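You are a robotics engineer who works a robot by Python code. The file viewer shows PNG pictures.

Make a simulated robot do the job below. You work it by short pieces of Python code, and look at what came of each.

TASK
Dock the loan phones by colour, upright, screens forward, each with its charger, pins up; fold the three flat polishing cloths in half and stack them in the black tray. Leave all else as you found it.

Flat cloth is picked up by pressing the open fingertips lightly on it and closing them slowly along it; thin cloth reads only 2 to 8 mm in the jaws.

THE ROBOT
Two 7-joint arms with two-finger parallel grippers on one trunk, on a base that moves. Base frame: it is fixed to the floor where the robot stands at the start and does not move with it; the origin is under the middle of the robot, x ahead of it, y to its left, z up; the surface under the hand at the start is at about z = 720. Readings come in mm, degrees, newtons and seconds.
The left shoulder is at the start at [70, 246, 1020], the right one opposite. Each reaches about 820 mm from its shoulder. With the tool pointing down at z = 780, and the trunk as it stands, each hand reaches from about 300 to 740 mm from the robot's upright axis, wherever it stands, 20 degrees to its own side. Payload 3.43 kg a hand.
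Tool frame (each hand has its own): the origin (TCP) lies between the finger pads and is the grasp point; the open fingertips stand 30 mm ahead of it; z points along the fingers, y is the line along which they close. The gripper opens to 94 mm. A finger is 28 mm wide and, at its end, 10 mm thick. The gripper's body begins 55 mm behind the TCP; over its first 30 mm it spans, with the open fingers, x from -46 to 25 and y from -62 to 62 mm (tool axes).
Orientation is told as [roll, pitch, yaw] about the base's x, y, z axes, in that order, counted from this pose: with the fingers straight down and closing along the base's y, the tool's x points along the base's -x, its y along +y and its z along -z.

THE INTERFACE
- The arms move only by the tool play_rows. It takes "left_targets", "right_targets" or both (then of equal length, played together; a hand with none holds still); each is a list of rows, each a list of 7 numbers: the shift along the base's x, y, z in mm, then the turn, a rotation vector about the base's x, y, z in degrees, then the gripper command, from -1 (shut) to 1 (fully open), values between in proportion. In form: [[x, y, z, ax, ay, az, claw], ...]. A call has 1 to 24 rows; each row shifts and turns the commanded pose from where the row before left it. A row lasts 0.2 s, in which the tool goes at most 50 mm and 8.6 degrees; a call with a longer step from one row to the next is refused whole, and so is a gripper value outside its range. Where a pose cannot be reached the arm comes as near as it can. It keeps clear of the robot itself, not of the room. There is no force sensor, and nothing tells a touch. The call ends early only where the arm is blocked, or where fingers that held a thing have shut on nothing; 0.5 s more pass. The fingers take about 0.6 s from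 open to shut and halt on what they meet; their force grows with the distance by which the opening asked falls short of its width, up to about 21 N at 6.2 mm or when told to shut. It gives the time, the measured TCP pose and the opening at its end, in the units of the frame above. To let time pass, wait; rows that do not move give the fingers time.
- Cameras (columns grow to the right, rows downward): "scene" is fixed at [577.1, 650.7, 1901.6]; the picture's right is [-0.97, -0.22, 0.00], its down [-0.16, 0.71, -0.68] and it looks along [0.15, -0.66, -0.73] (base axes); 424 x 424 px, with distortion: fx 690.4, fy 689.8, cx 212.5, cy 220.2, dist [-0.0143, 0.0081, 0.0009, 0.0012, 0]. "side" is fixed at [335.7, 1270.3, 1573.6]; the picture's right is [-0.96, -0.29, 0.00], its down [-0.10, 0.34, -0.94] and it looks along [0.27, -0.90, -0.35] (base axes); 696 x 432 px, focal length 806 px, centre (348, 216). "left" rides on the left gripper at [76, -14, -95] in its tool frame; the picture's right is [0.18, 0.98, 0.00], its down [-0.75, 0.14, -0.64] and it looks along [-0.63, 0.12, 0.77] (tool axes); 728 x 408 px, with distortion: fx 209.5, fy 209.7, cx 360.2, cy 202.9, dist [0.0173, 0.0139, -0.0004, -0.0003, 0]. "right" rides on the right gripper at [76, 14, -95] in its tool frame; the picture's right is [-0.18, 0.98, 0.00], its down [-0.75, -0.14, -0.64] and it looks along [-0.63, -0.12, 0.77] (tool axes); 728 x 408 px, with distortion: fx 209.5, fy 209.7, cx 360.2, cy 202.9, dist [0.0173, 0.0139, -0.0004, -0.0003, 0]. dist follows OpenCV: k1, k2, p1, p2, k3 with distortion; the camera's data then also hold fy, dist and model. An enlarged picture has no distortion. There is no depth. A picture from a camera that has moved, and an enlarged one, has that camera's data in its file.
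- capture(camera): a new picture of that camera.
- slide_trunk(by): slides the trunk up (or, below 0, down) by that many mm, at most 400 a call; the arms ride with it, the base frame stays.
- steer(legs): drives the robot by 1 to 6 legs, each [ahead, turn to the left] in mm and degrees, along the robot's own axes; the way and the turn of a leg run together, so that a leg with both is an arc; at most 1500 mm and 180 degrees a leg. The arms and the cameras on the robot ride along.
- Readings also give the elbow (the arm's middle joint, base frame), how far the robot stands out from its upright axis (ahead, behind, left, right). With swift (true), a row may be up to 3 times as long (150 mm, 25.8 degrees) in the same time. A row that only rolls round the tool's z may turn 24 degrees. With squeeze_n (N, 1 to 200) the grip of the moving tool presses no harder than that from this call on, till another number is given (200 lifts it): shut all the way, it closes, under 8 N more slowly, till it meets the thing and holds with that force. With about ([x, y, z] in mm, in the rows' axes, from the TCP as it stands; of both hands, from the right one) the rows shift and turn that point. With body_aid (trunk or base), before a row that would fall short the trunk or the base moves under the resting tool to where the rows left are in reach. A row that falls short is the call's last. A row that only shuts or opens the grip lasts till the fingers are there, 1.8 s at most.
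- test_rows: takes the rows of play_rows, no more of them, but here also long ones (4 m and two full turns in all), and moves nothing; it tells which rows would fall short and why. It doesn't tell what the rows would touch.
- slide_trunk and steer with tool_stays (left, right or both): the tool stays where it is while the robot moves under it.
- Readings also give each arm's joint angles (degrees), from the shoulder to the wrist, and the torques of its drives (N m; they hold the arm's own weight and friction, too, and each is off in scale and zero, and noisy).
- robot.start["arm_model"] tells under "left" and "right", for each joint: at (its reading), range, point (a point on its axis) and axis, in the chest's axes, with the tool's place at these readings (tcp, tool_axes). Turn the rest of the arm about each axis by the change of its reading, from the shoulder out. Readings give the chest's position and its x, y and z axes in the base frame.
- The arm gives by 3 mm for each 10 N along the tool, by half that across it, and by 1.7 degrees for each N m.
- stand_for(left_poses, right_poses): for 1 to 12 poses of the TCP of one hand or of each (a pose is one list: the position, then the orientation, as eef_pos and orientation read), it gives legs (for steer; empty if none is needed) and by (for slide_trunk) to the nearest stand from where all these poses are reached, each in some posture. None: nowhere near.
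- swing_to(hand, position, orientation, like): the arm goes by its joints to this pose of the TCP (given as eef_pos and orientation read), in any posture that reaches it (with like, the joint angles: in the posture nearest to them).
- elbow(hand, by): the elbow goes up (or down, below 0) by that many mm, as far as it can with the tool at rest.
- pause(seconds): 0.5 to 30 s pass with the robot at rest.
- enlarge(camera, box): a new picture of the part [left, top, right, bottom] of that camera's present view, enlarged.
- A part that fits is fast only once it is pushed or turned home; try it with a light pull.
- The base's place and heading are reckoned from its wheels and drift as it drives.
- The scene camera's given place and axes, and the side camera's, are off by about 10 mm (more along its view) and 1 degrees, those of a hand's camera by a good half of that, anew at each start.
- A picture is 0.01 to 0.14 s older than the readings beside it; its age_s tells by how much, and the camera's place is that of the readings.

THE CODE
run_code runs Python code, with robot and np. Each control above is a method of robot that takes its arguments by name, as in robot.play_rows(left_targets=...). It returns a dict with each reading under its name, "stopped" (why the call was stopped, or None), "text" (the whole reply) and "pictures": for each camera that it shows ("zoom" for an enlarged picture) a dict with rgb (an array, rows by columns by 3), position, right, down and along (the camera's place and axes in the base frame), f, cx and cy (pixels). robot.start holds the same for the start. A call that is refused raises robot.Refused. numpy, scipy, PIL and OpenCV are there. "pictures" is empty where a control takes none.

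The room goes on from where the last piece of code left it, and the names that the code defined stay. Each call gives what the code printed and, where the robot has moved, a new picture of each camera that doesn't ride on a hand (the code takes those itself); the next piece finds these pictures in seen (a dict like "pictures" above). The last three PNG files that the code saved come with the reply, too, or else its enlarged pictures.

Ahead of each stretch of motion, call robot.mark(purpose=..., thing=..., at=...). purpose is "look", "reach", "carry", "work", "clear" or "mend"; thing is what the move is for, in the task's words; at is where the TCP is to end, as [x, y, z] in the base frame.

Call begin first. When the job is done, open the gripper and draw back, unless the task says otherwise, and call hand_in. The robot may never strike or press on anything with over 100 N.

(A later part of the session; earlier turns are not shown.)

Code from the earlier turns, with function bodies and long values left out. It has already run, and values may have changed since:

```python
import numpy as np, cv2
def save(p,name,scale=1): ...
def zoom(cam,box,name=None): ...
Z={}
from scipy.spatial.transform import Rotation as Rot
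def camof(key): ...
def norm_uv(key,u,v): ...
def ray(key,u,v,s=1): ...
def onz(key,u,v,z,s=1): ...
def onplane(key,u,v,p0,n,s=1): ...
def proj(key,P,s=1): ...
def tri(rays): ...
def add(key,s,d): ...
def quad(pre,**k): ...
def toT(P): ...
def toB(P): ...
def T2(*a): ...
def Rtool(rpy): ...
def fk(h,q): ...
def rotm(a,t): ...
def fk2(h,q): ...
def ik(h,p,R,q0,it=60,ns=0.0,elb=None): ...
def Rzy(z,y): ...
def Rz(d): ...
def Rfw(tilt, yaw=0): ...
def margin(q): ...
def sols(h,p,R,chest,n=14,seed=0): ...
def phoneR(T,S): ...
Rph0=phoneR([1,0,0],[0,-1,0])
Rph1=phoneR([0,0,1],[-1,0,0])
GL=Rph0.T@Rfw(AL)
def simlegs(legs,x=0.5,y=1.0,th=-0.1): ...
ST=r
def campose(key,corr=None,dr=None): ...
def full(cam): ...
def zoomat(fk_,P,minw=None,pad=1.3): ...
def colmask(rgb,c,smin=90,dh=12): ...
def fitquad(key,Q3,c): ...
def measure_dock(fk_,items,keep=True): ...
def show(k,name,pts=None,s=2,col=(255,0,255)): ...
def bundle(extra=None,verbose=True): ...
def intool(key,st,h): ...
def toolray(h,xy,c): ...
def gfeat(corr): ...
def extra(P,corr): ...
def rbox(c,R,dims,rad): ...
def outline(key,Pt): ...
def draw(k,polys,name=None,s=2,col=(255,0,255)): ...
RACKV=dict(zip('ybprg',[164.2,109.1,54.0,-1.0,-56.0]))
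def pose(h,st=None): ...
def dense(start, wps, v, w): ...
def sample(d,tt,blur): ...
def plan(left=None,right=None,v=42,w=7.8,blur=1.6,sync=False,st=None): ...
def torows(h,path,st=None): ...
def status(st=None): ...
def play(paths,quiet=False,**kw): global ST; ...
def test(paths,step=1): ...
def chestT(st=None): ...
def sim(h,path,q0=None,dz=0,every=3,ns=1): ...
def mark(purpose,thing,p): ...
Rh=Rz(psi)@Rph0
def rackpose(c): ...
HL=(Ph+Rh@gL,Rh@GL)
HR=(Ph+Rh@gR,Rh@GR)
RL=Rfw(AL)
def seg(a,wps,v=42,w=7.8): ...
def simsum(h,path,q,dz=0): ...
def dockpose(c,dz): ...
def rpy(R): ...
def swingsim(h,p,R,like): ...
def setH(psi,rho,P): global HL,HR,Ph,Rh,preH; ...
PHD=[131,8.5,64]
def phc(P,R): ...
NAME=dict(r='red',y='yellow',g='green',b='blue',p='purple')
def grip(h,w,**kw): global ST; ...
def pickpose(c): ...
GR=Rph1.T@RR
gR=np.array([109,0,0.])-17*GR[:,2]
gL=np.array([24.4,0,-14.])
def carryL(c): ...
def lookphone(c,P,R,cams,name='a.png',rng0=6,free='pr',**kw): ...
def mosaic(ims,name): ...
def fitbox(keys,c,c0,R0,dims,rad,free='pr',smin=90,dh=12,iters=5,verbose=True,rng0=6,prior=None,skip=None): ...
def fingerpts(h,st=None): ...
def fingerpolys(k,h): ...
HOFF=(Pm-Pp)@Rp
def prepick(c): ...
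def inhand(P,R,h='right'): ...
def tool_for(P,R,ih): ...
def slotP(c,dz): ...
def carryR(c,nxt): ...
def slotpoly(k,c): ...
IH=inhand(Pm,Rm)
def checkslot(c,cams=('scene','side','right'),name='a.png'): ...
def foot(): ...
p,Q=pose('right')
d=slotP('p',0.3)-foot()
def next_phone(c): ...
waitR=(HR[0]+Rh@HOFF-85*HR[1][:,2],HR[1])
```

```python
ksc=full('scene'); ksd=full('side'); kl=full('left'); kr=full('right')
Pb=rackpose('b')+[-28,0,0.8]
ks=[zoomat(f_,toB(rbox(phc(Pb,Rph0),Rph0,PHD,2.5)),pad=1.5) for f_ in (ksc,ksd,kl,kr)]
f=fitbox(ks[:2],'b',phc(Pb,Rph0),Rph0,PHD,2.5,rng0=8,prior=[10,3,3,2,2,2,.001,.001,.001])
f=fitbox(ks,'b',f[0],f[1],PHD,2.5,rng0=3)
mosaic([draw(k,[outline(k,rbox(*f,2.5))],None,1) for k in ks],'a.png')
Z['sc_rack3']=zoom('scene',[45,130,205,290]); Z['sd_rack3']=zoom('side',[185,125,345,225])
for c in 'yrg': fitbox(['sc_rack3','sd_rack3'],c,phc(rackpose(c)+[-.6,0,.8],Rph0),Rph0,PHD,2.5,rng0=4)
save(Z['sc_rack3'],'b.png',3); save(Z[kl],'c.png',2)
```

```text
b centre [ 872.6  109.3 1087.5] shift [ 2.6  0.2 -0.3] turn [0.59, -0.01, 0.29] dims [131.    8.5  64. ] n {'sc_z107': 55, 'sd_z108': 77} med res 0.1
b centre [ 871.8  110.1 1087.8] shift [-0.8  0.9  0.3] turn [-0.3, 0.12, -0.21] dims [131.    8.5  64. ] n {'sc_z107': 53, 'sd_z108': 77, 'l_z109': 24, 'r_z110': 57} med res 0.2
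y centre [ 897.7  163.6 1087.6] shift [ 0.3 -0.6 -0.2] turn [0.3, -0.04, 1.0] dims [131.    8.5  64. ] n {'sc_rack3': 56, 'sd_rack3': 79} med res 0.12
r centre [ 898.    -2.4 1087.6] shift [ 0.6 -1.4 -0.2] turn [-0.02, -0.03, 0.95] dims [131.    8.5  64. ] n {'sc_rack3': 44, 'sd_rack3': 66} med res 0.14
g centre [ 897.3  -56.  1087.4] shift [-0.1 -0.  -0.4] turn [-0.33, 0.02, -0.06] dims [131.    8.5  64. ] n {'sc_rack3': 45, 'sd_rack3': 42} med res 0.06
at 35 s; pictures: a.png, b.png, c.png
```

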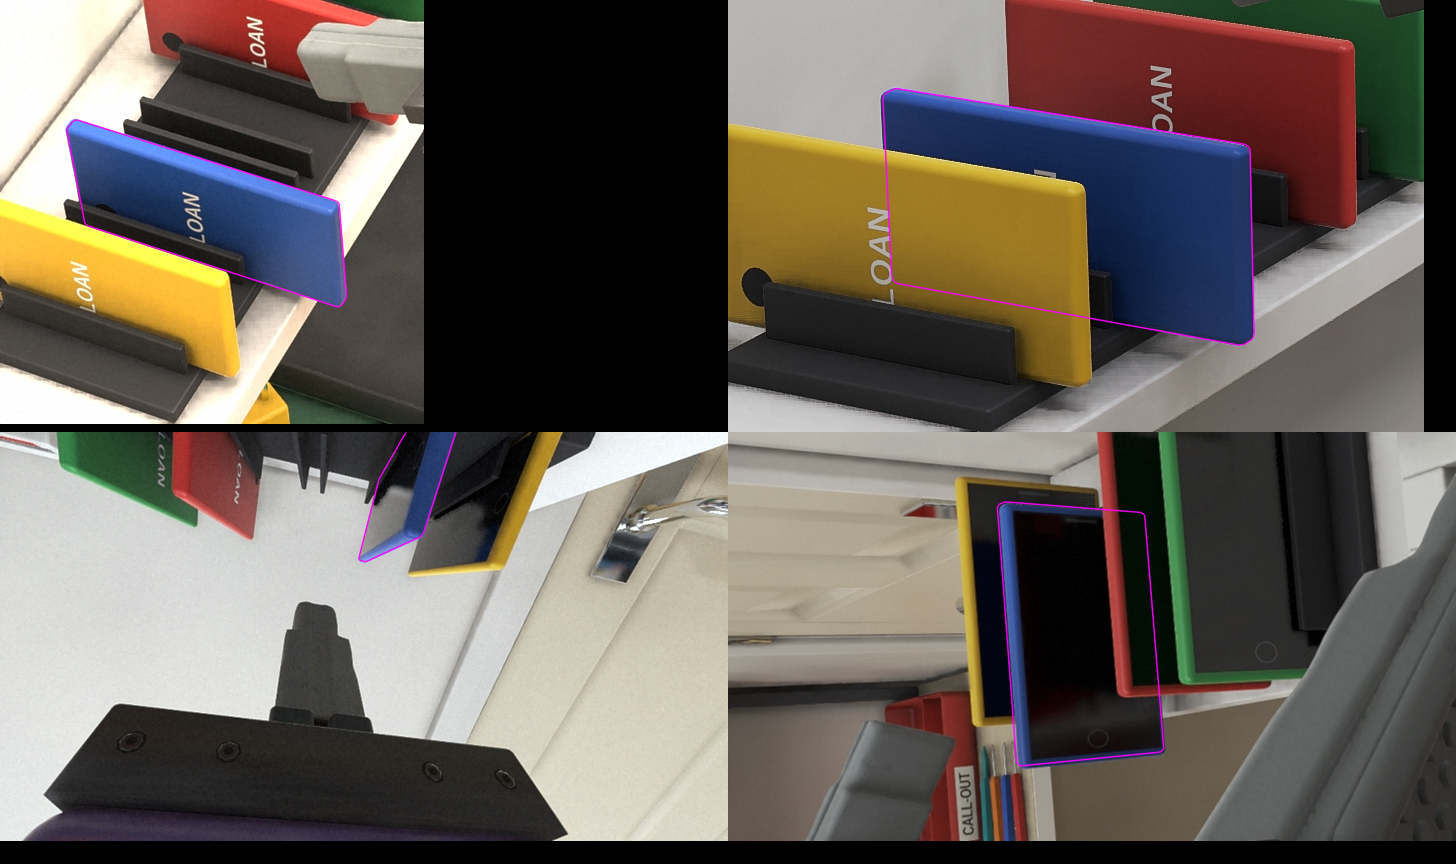

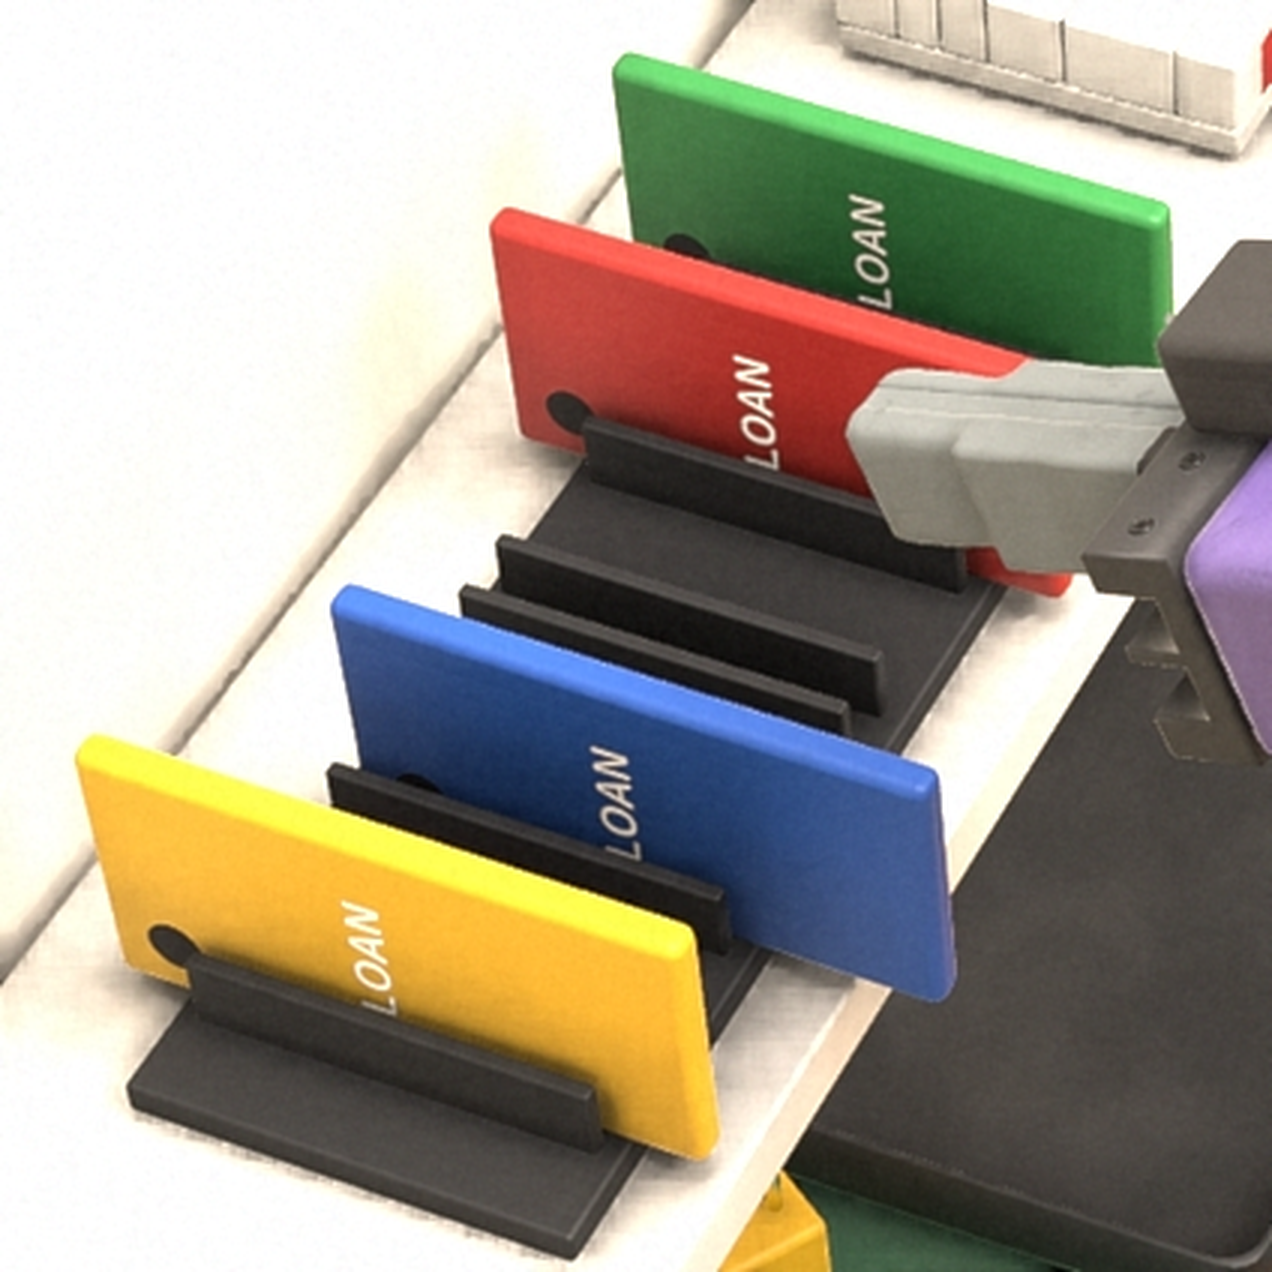

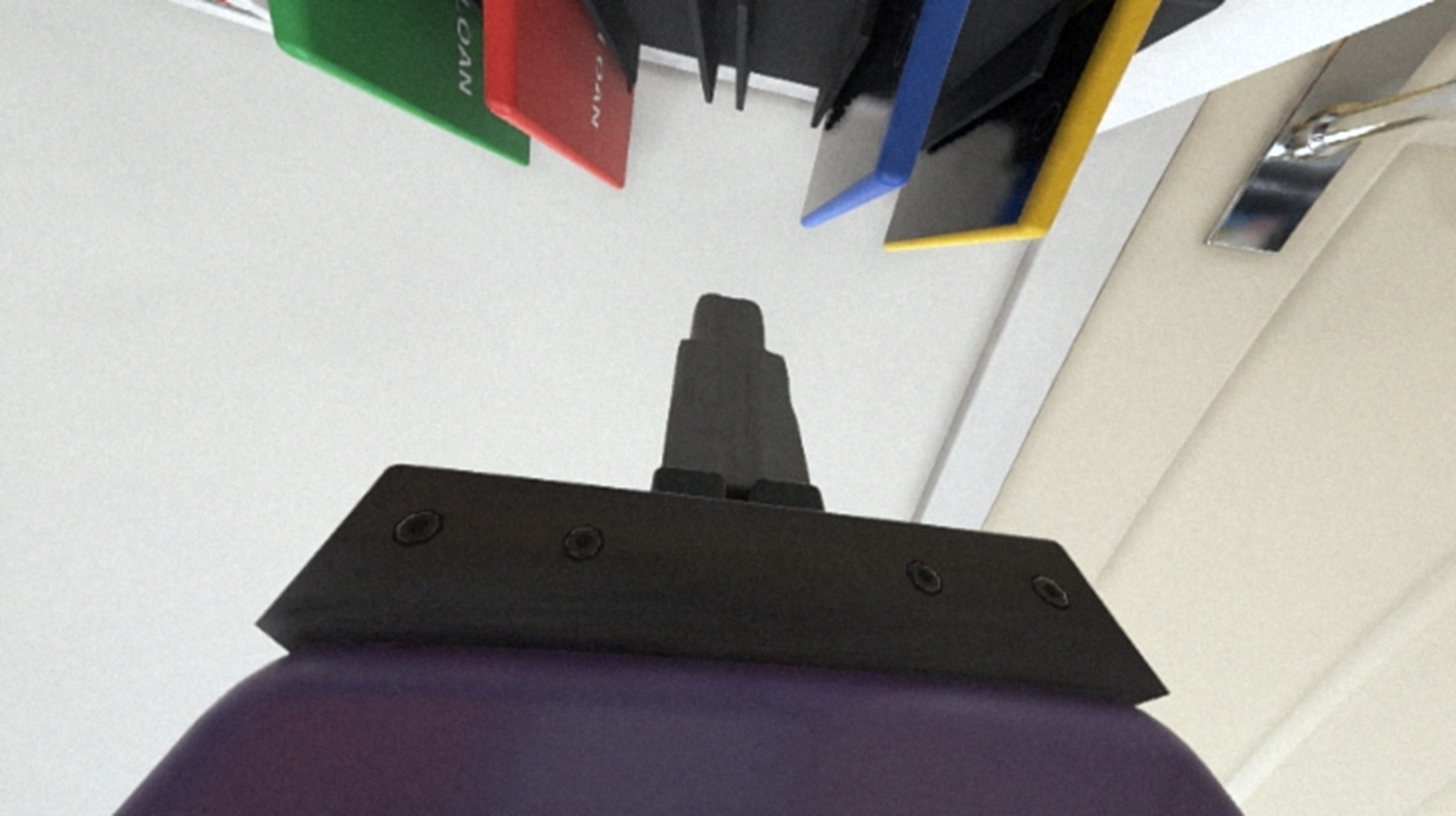

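```python
AL=10; RL=Rfw(AL); GL=Rph0.T@RL; gL=np.array([44,0,-9.])
RACKU=dict(zip('ybprg',[832,806.5,832,832,832])); RACKV.update(b=109.6,y=164.4,r=-0.8,g=-55.8)
def rackpose(c): return np.array([RACKU[c],RACKV[c],1087.7])
def pickpose(c): return rackpose(c)+Rph0@gL+[0,0,0.8]
def prepick(c): return pickpose(c)-92*RL[:,2]
setH(-55,20,[715,-170,1185])
pk=pickpose('b'); print(pk)
mark('mend','blue loan phone',pk)
play(plan(left=[([812,pk[1],1158],RL,34,18),(pk,RL,26,20)]))
kl=full('left'); k=zoomat(kl,toB([pk+[30,0,-45],pk+[-40,0,20]]),pad=1.5); save(Z[k],'a.png',2)
grip('left',0)
print(pose('left')[0]-pk, ST['left_joint torques'])
kl=full('left'); kA=zoomat(kl,toB([pk+[30,0,-45],pk+[-40,0,20]]),pad=1.5); save(Z[kA],'b.png',2)
```

```text
[ 850.5  109.6 1097.5]
left 8 rows; error [0.  0.4 0. ] [0.05, -0.1, -0.06]
left [ 850.5  110.  1097.5] z [0.985, -0.001, -0.172] y [0.001, 1.0, 0.001] w 26.0 q [119, 68, 54, 119, -159, -53, 112] elb [ 415.  326. 1199.]
right [ 808.  -442.4 1223.1] z [0.673, 0.323, -0.666] y [0.016, -0.906, -0.424] w 83.7 q [148, 64, 54, 104, 90, 64, 30] elb [ 403. -675. 1268.]
t 37.2 chest z 1150.8 stopped None
grip [('left', 13.1)] None
[-0.3 -0.3 -0.2] [12.32, -4.11, 9.15, -2.29, -0.6, -0.34, 0.19]
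at 38 s; pictures: scene, side, a.png, b.png
```

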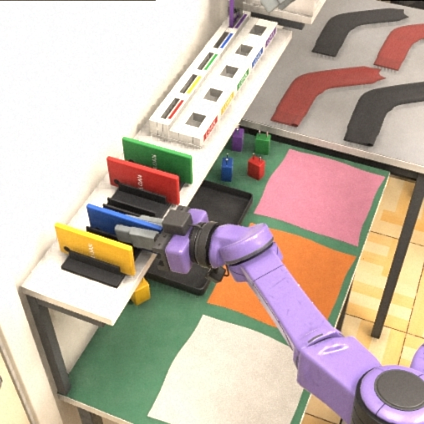

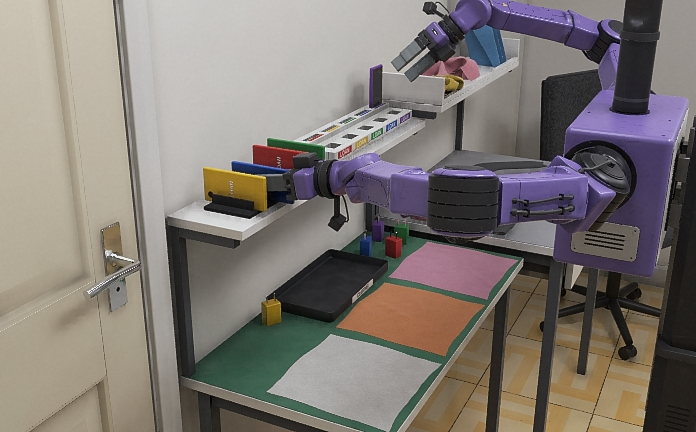

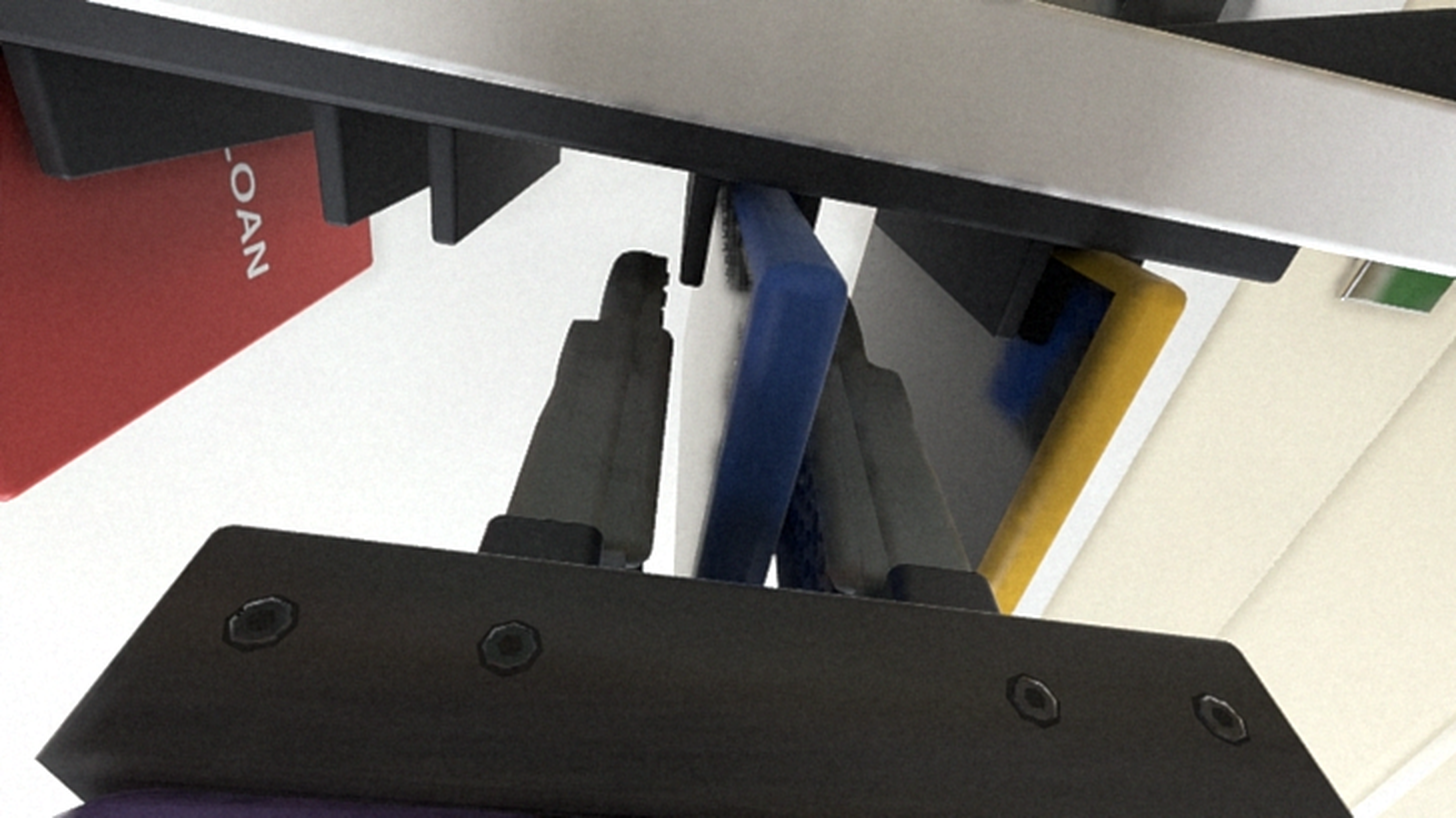

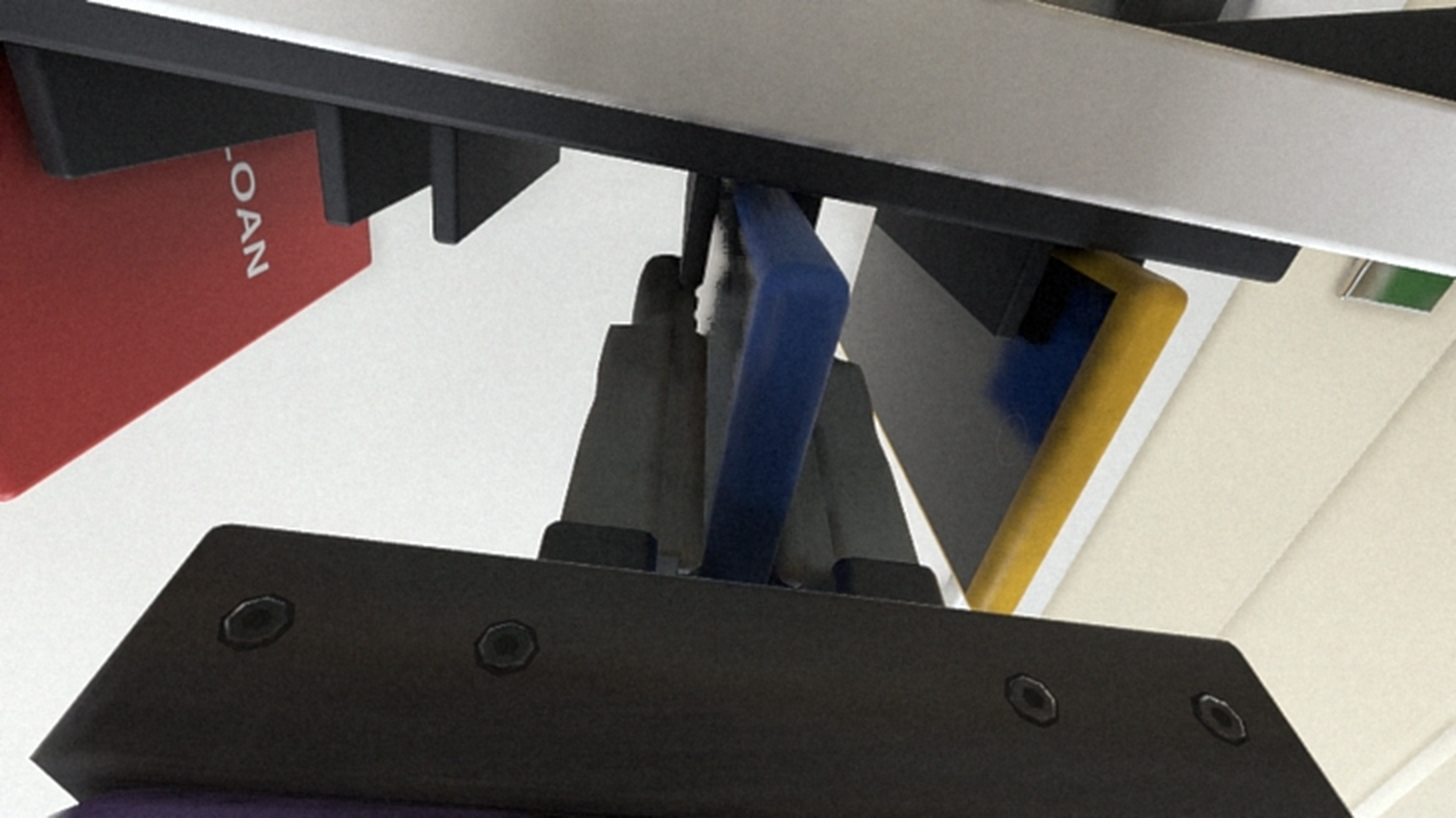

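```python
mark('carry','blue loan phone',HL[0])
p,R=pose('left')
play(plan(left=[(p+[0,0,26],R,0,8)]))
p,R=pose('left'); Rp=R@GL.T; Pp=p-Rp@(gL+[0,0,-.8])
Pm,Rm,ks=lookphone('b',Pp,Rp,['scene','side','right','left'],rng0=5)
```

```text
left 5 rows; error [0.1 0.3 0.5] [-0.02, 0.1, 0.0]
left [ 850.4  109.6 1123.8] z [0.985, -0.001, -0.174] y [0.001, 1.0, 0.001] w 13.1 q [123, 68, 55, 119, -153, -53, 107] elb [ 411.  326. 1207.]
right [ 808.2 -442.4 1223. ] z [0.673, 0.323, -0.666] y [0.016, -0.906, -0.424] w 83.7 q [148, 64, 54, 104, 90, 64, 30] elb [ 403. -675. 1268.]
t 39.2 chest z 1150.8 stopped None
b centre [ 872.3  110.1 1113.9] shift [ 0.4  0.5 -0.1] turn [0.13, 0.13, 0.31] dims [131.    8.5  64. ] n {'sc_z116': 75, 'sd_z118': 62, 'r_z120': 88, 'l_z122': 17} med res 0.29
at 39 s; pictures: scene, side, a.png
```

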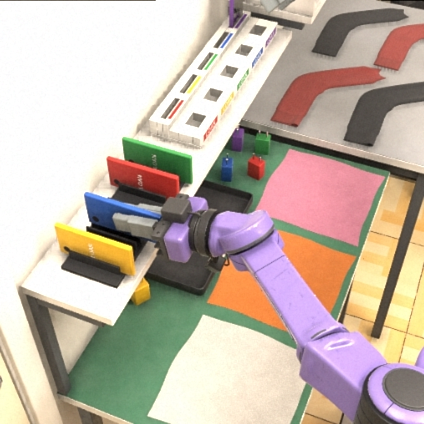

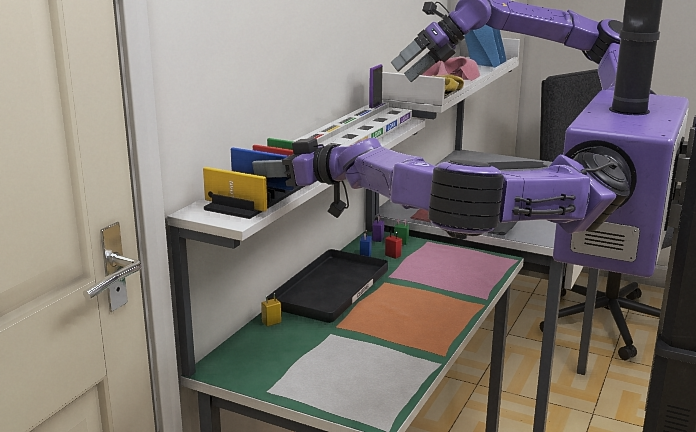

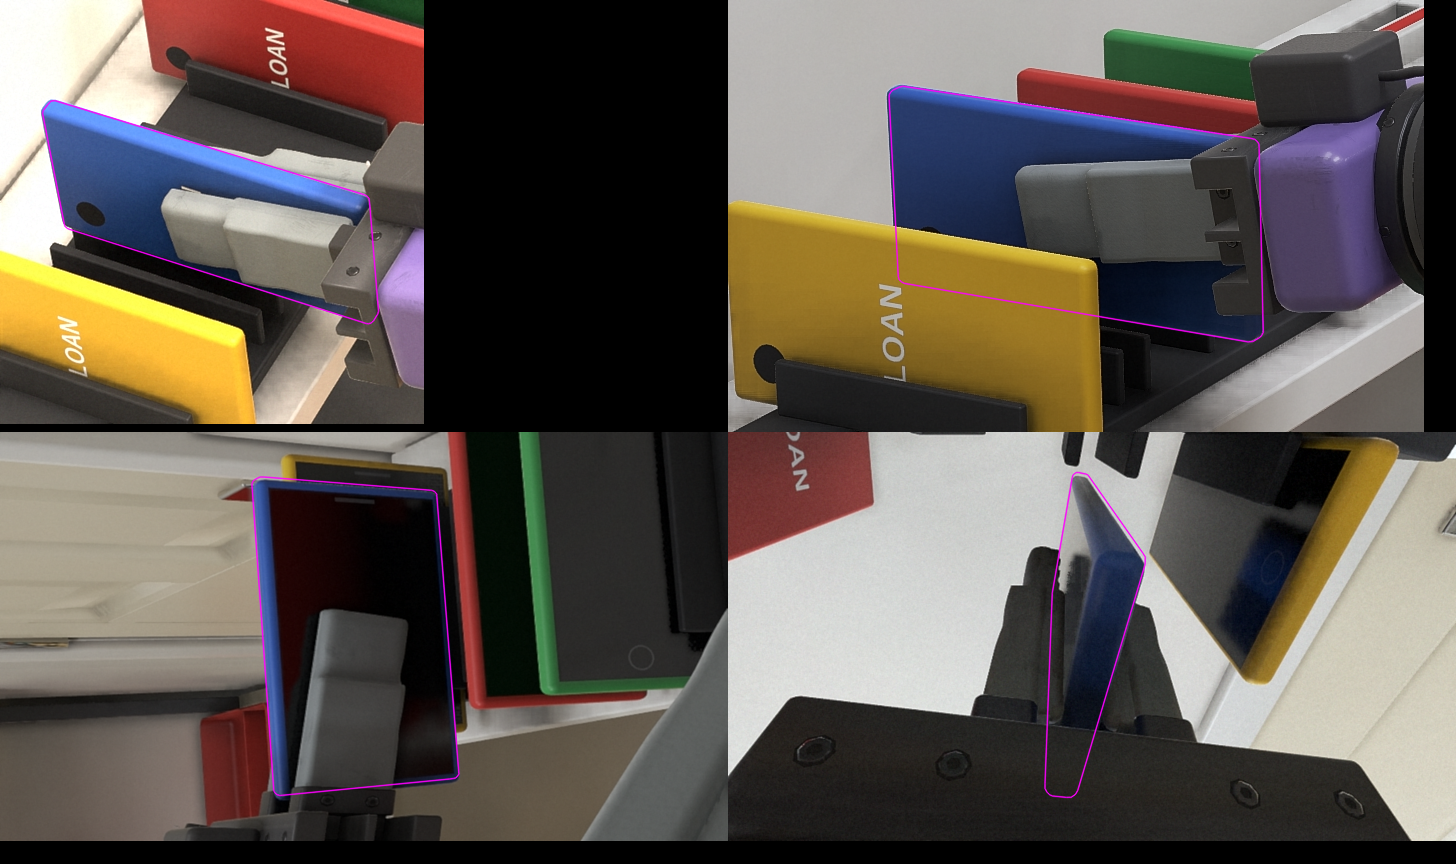

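```python
HOFF=np.array([-4.0,-1.0,-2.0])
waitR=(HR[0]+Rh@HOFF-85*HR[1][:,2],HR[1])
def to_handover(c,lw,rw):
    pa=plan(left=lw+[(*HL,0)],right=rw+[(*waitR,84)],sync=True,v=38)
    if not play(pa): return None
    p,R=pose('left'); Rp=R@GL.T; Pp=p-Rp@gL+Rp@HOFF
    Pm,Rm,ks=lookphone(c,Pp,Rp,['right'],rng0=4,smin=60); print('vs expected',(Pm-Pp)@Rp)
    return Pm,Rm
p,R=pose('left')
res=to_handover('b',[(p+[-25,0,55],RL,0,28)],[])
```

```text
left 13 rows; error [-1.1 -0.1 -0.1] [-0.01, 0.03, -0.09]
right 13 rows; error [-0.3  0.4  0.4] [0.03, 0.08, -0.3]
left [ 741.6 -204.4 1193.4] z [0.515, -0.842, -0.163] y [0.77, 0.538, -0.342] w 13.1 q [119, 45, 72, 119, -139, -12, 96] elb [ 494.  254. 1252.]
right [ 745.5 -347.6 1215.5] z [0.306, 0.91, -0.28] y [-0.283, -0.194, -0.939] w 83.7 q [127, 73, 68, 109, 145, 50, 33] elb [ 406. -694. 1210.]
t 42.4 chest z 1150.8 stopped None
b centre [ 749.6 -218.5 1187. ] shift [-0.8  1.   0.5] turn [0.18, 0.26, 0.73] dims [131.    8.5  64. ] n {'r_z124': 100} med res 0.06
vs expected [-1.3  1.2 -0.5]
at 42 s; pictures: scene, side, a.png
```

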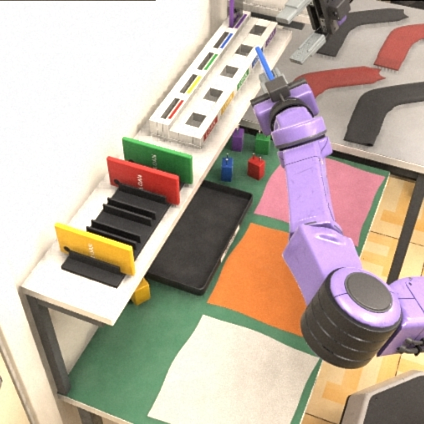

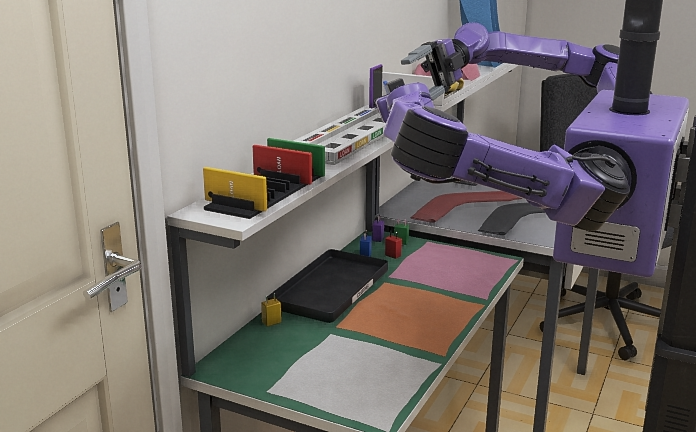

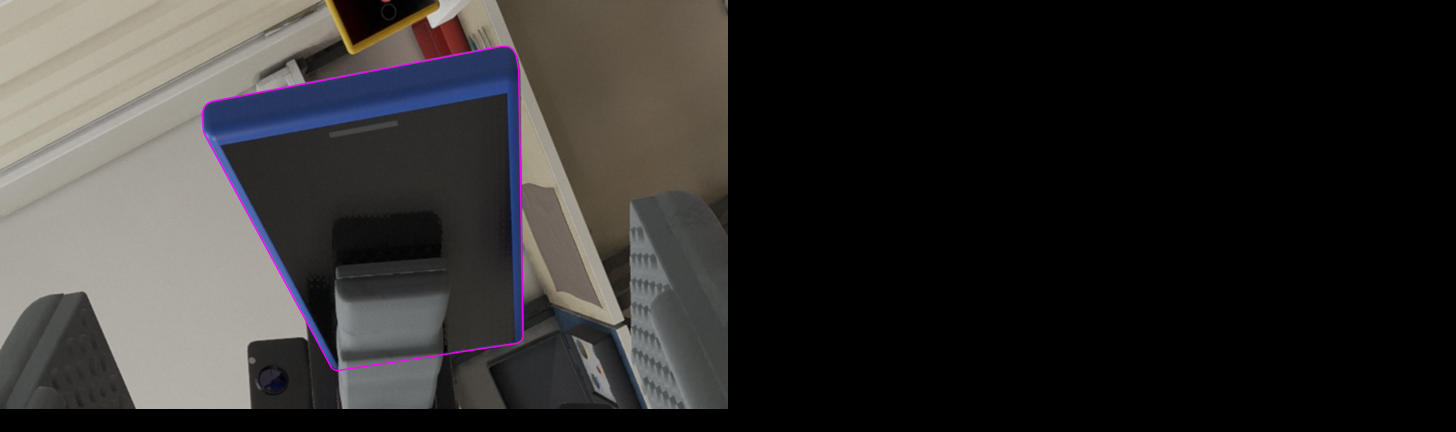

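```python
def take(c,Pm,Rm):
    tgt=(Pm+Rm@gR+1.0*(Rm@GR)[:,2],Rm@GR)
    mark('reach',NAME[c]+' loan phone',tgt[0])
    if not play(plan(right=[(tgt[0]-40*tgt[1][:,2],tgt[1],82,35),(*tgt,76,22)]),quiet=True): return False
    grip('right',0)
    if not 62<ST['right_gripper_width']<65: print('odd width'); return False
    global IH
    P2,R2,ks=lookphone(c,Pm,Rm,['right'],'b.png',rng0=3,smin=60); IH=inhand(P2,R2)
    print('in hand',IH[0],'grip point',IH[0]+IH[1]@[109,0,0],np.degrees(Rot.from_matrix(IH[1]@GR).as_rotvec()).round(2).tolist())
    return True
def over_slot(c,nxt):
    p,R=pose('left'); a=tool_for(slotP(c,62)-[45,0,0],Rph1,IH); b=tool_for(slotP(c,46),Rph1,IH); b2=tool_for(slotP(c,37),Rph1,IH)
    mark('clear',NAME[c]+' loan phone',p-92*R[:,2]); grip('left',32)
    pa=plan(left=[(p-92*R[:,2],R,32,32)]+nxt,right=[(None,None,0,-3),(*a,0),(*b,0,22),(*b2,0,7)])
    mark('carry',NAME[c]+' loan phone',b2[0])
    if not play(pa): return None
    return checkslot(c)
if take('b',*res): res=over_slot('b',[(prepick('g'),RL,30)])
```

```text
grip [('right', 67.9)] None
odd width
at 45 s; pictures: scene, side
```

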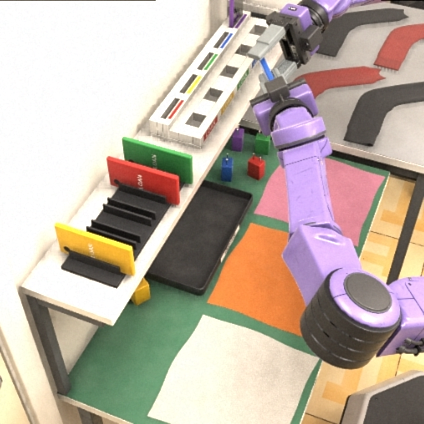

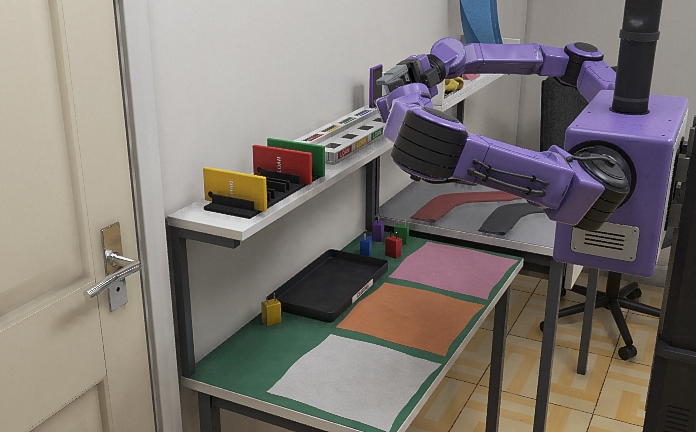

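```python
P2,R2,ks=lookphone('b',*res,['right'],'b.png',rng0=3,smin=60); ih=inhand(P2,R2); print(ih[0],'grip point',ih[0]+ih[1]@[109,0,0],np.degrees(Rot.from_matrix(ih[1]@GR).as_rotvec()))
save(Z[ks[0]],'a.png',2); status()
```

```text
b centre [ 750.4 -219.2 1186.6] shift [ 0.7 -0.7 -0.4] turn [-0.21, -0.15, -0.05] dims [131.    8.5  64. ] n {'r_z126': 87} med res 0.05
[-88.7  -0.6  78.3] grip point [ 0.3 -0.4 15.3] [0.1 0.3 0.1]
left [ 742.4 -204.  1193.1] z [0.518, -0.84, -0.163] y [0.769, 0.54, -0.342] w 13.1 q [119, 46, 72, 119, -139, -12, 96] elb [ 494.  255. 1251.]
right [ 770.9 -268.6 1190.6] z [0.286, 0.916, -0.282] y [-0.279, -0.202, -0.939] w 67.9 q [115, 60, 76, 107, 146, 38, 37] elb [ 464. -662. 1215.]
t 44.9 chest z 1151.0 stopped None
at 45 s; pictures: b.png, a.png
```

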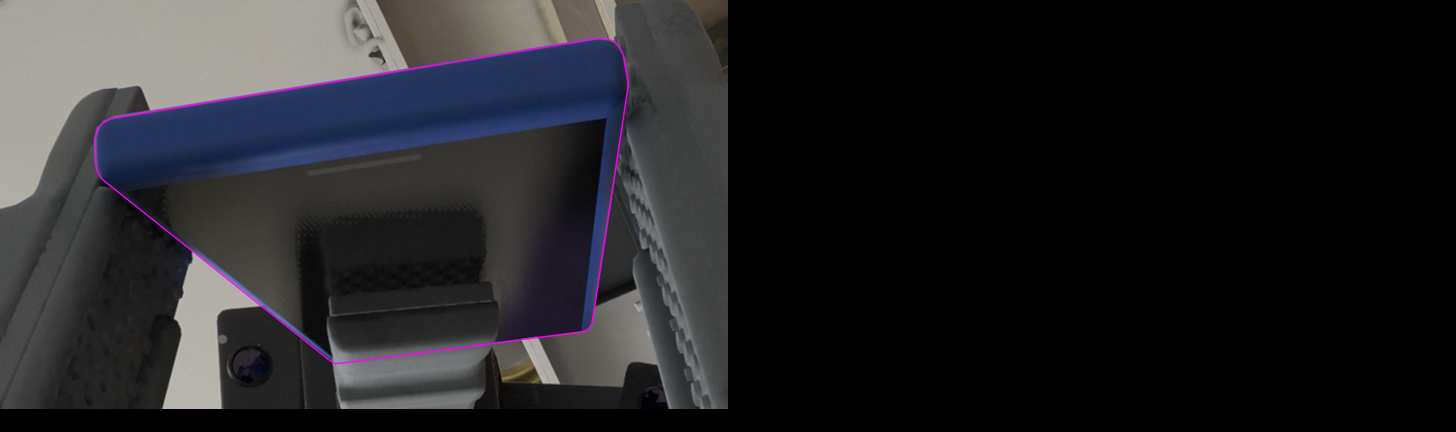

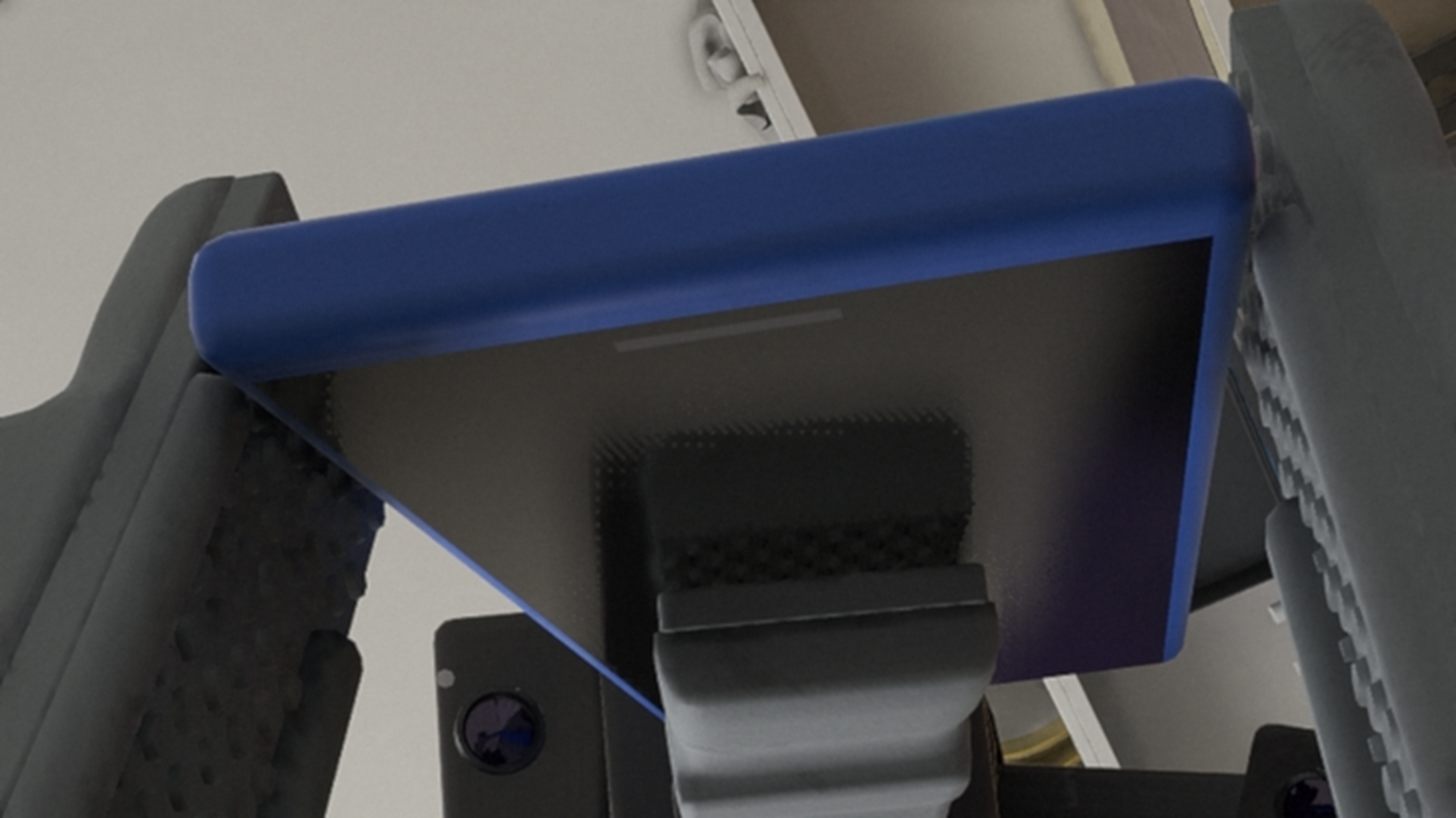

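```python
gR=np.array([109,0,0.])-20.3*GR[:,2]; setH(-55,20,[715,-170,1185]); waitR=(HR[0]+Rh@HOFF-82*HR[1][:,2],HR[1])
p,R=pose('right'); t=p-5*R[:,2]
mark('mend','blue loan phone',t)
grip('right',75); play(plan(right=[(t,R,75,5)]),quiet=True); grip('right',0)
P2,R2,ks=lookphone('b',P2,R2,['right'],'b.png',rng0=3,smin=60); IH=inhand(P2,R2); print(IH[0],'grip point',IH[0]+IH[1]@[109,0,0],np.degrees(Rot.from_matrix(IH[1]@GR).as_rotvec()))
def take(c,Pm,Rm):
    tgt=(Pm+Rm@gR,Rm@GR)
    mark('reach',NAME[c]+' loan phone',tgt[0])
    if not play(plan(right=[(tgt[0]-40*tgt[1][:,2],tgt[1],82,35),(*tgt,76,22)]),quiet=True): return False
    grip('right',0)
    if not 62<ST['right_gripper_width']<65: print('odd width'); return False
    global IH
    P2,R2,ks=lookphone(c,Pm,Rm,['right'],'b.png',rng0=3,smin=60); IH=inhand(P2,R2)
    print('in hand',IH[0],'grip point',IH[0]+IH[1]@[109,0,0],np.degrees(Rot.from_matrix(IH[1]@GR).as_rotvec()).round(2).tolist())
    return True
if 62<ST['right_gripper_width']<65: res=over_slot('b',[(prepick('g'),RL,30)])
```

```text
grip [('right', 74.8)] None
grip [('right', 63.7)] None
b centre [ 750.5 -219.7 1186.6] shift [ 0.2 -0.5 -0. ] turn [-0.04, -0.05, -0.03] dims [131.    8.5  64. ] n {'r_z128': 88} med res 0.06
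[-88.5  -0.3  83.1] grip point [ 0.5 -0.3 20.2] [ 0.   0.3 -0.1]
grip [('left', 32.2)] None
left 20 rows; error [-0.3  0.   0.1] [-0.16, 0.2, -0.25]
right 20 rows; error [ 0.1 -0.3  0.4] [0.21, 0.22, 0.33]
left [ 785.1  -55.8 1113.6] z [0.984, -0.005, -0.177] y [0.004, 1.0, -0.003] w 32.2 q [120, 43, 60, 129, -136, -88, 134] elb [ 499.  248. 1253.]
right [ 921.8 -449.2 1215.9] z [0.814, 0.006, -0.581] y [0.005, -1.0, -0.004] w 63.7 q [141, 42, 47, 87, 75, 52, 33] elb [ 468. -604. 1316.]
t 52.9 chest z 1151.5 stopped None
by hand pose [-0.4  0.3 37.3]
   foot - slot [ 0.7  0.9 39.2] tilt [0.75, -0.03, 0.39]
   foot - slot [ 2.  -0.2 39.8] tilt [0.44, -0.91, 0.71]
   foot - slot [ 2.  -0.3 39.7] tilt [0.39, -0.88, 0.73]
at 53 s; pictures: scene, side, b.png, a.png
```

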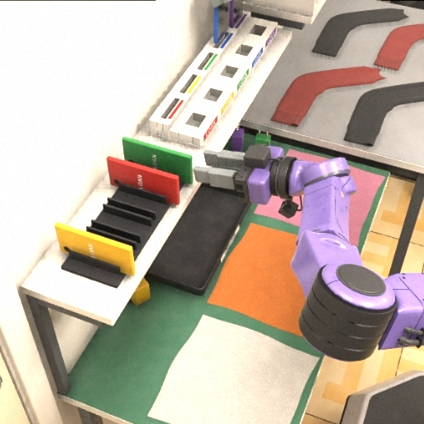

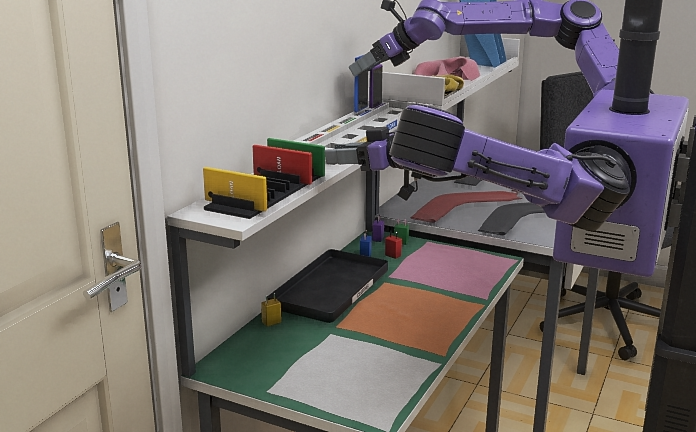

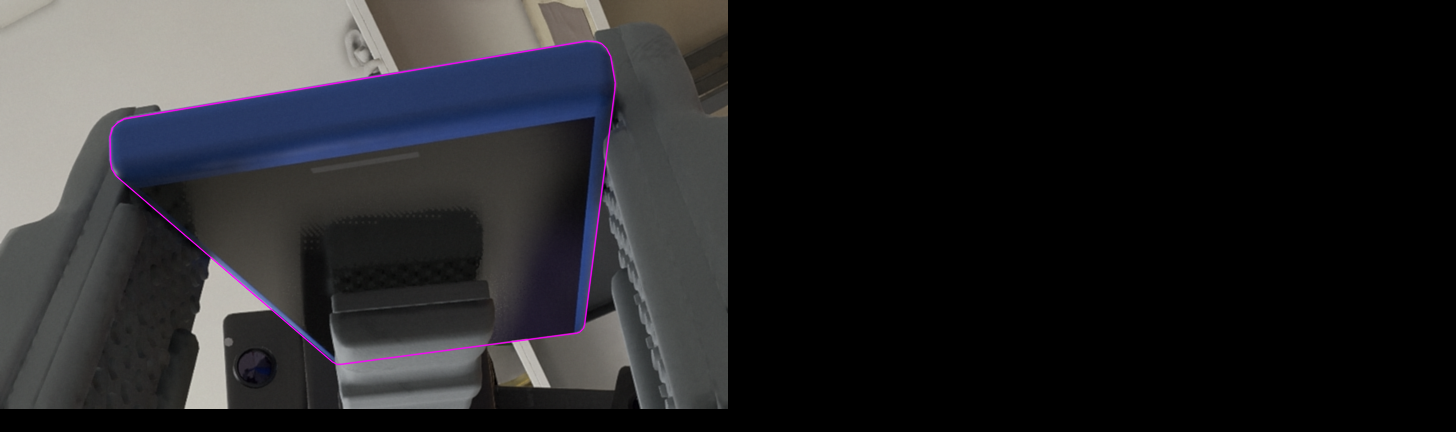

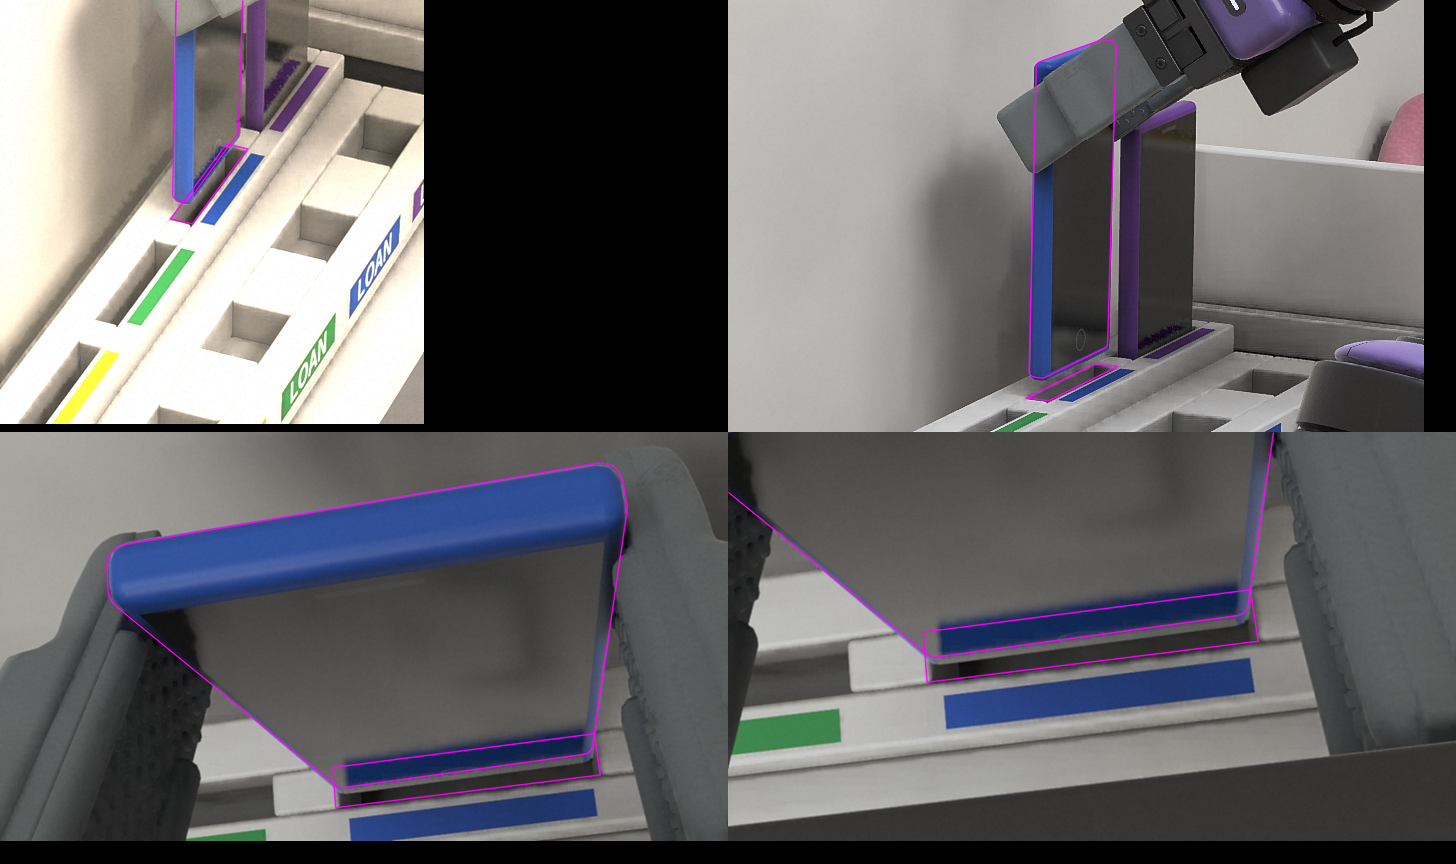

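```python
def checkslot(c,cams=('scene','side','right'),name='a.png'):
    p,Q=pose('right'); Pe=p+Q@IH[0]; Re=Q@IH[1]; ks=[]
    for cam in cams:
        f_=full(cam); ks.append(zoomat(f_,toB(rbox(phc(Pe,Re),Re,PHD,2.5)),pad=1.25))
        if cam=='right': ks.append(zoomat(f_,toB([slotP(c,32)+[0,45,0],slotP(c,32)-[0,45,0]]),pad=1.1))
    seg_={k:proj(k,toB([Pe+Re@[0,4,-32],Pe+Re@[0,4,32]])) for k in ks}
    def skip(k,pt):
        if camof(k)!='right': return False
        a,b=seg_[k]; d=(b-a)/np.linalg.norm(b-a); return abs(d[0]*(pt-a)[1]-d[1]*(pt-a)[0])<0.08*np.linalg.norm(b-a)
    print('by hand pose',Pe-slotP(c,0))
    for kk_,sm in (([k for k in ks if camof(k)!='right'],60),(ks,45)):
        f=fitbox(kk_,c,phc(Pe,Re),Re,PHD,2.5,rng0=3,smin=sm,dh=15,verbose=False,skip=skip)
        if f is not None: print('   foot - slot',f[0]-f[1]@[65.5,0,0]-slotP(c,0),'tilt',np.degrees(Rot.from_matrix(f[1]@Rph1.T).as_rotvec()).round(2).tolist())
    mosaic([draw(k,[outline(k,rbox(*f,2.5)),slotpoly(k,c)],None,1) for k in ks],name)
    return f[0]-f[1]@[65.5,0,0],f[1]
res=checkslot('b')
```

```text
by hand pose [-0.4  0.3 37.3]
   foot - slot [ 0.7  0.9 39.2] tilt [0.76, -0.02, 0.41]
   foot - slot [ 1.  -0.1 38.9] tilt [0.39, -0.21, 0.13]
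at 53 s; pictures: a.png
```

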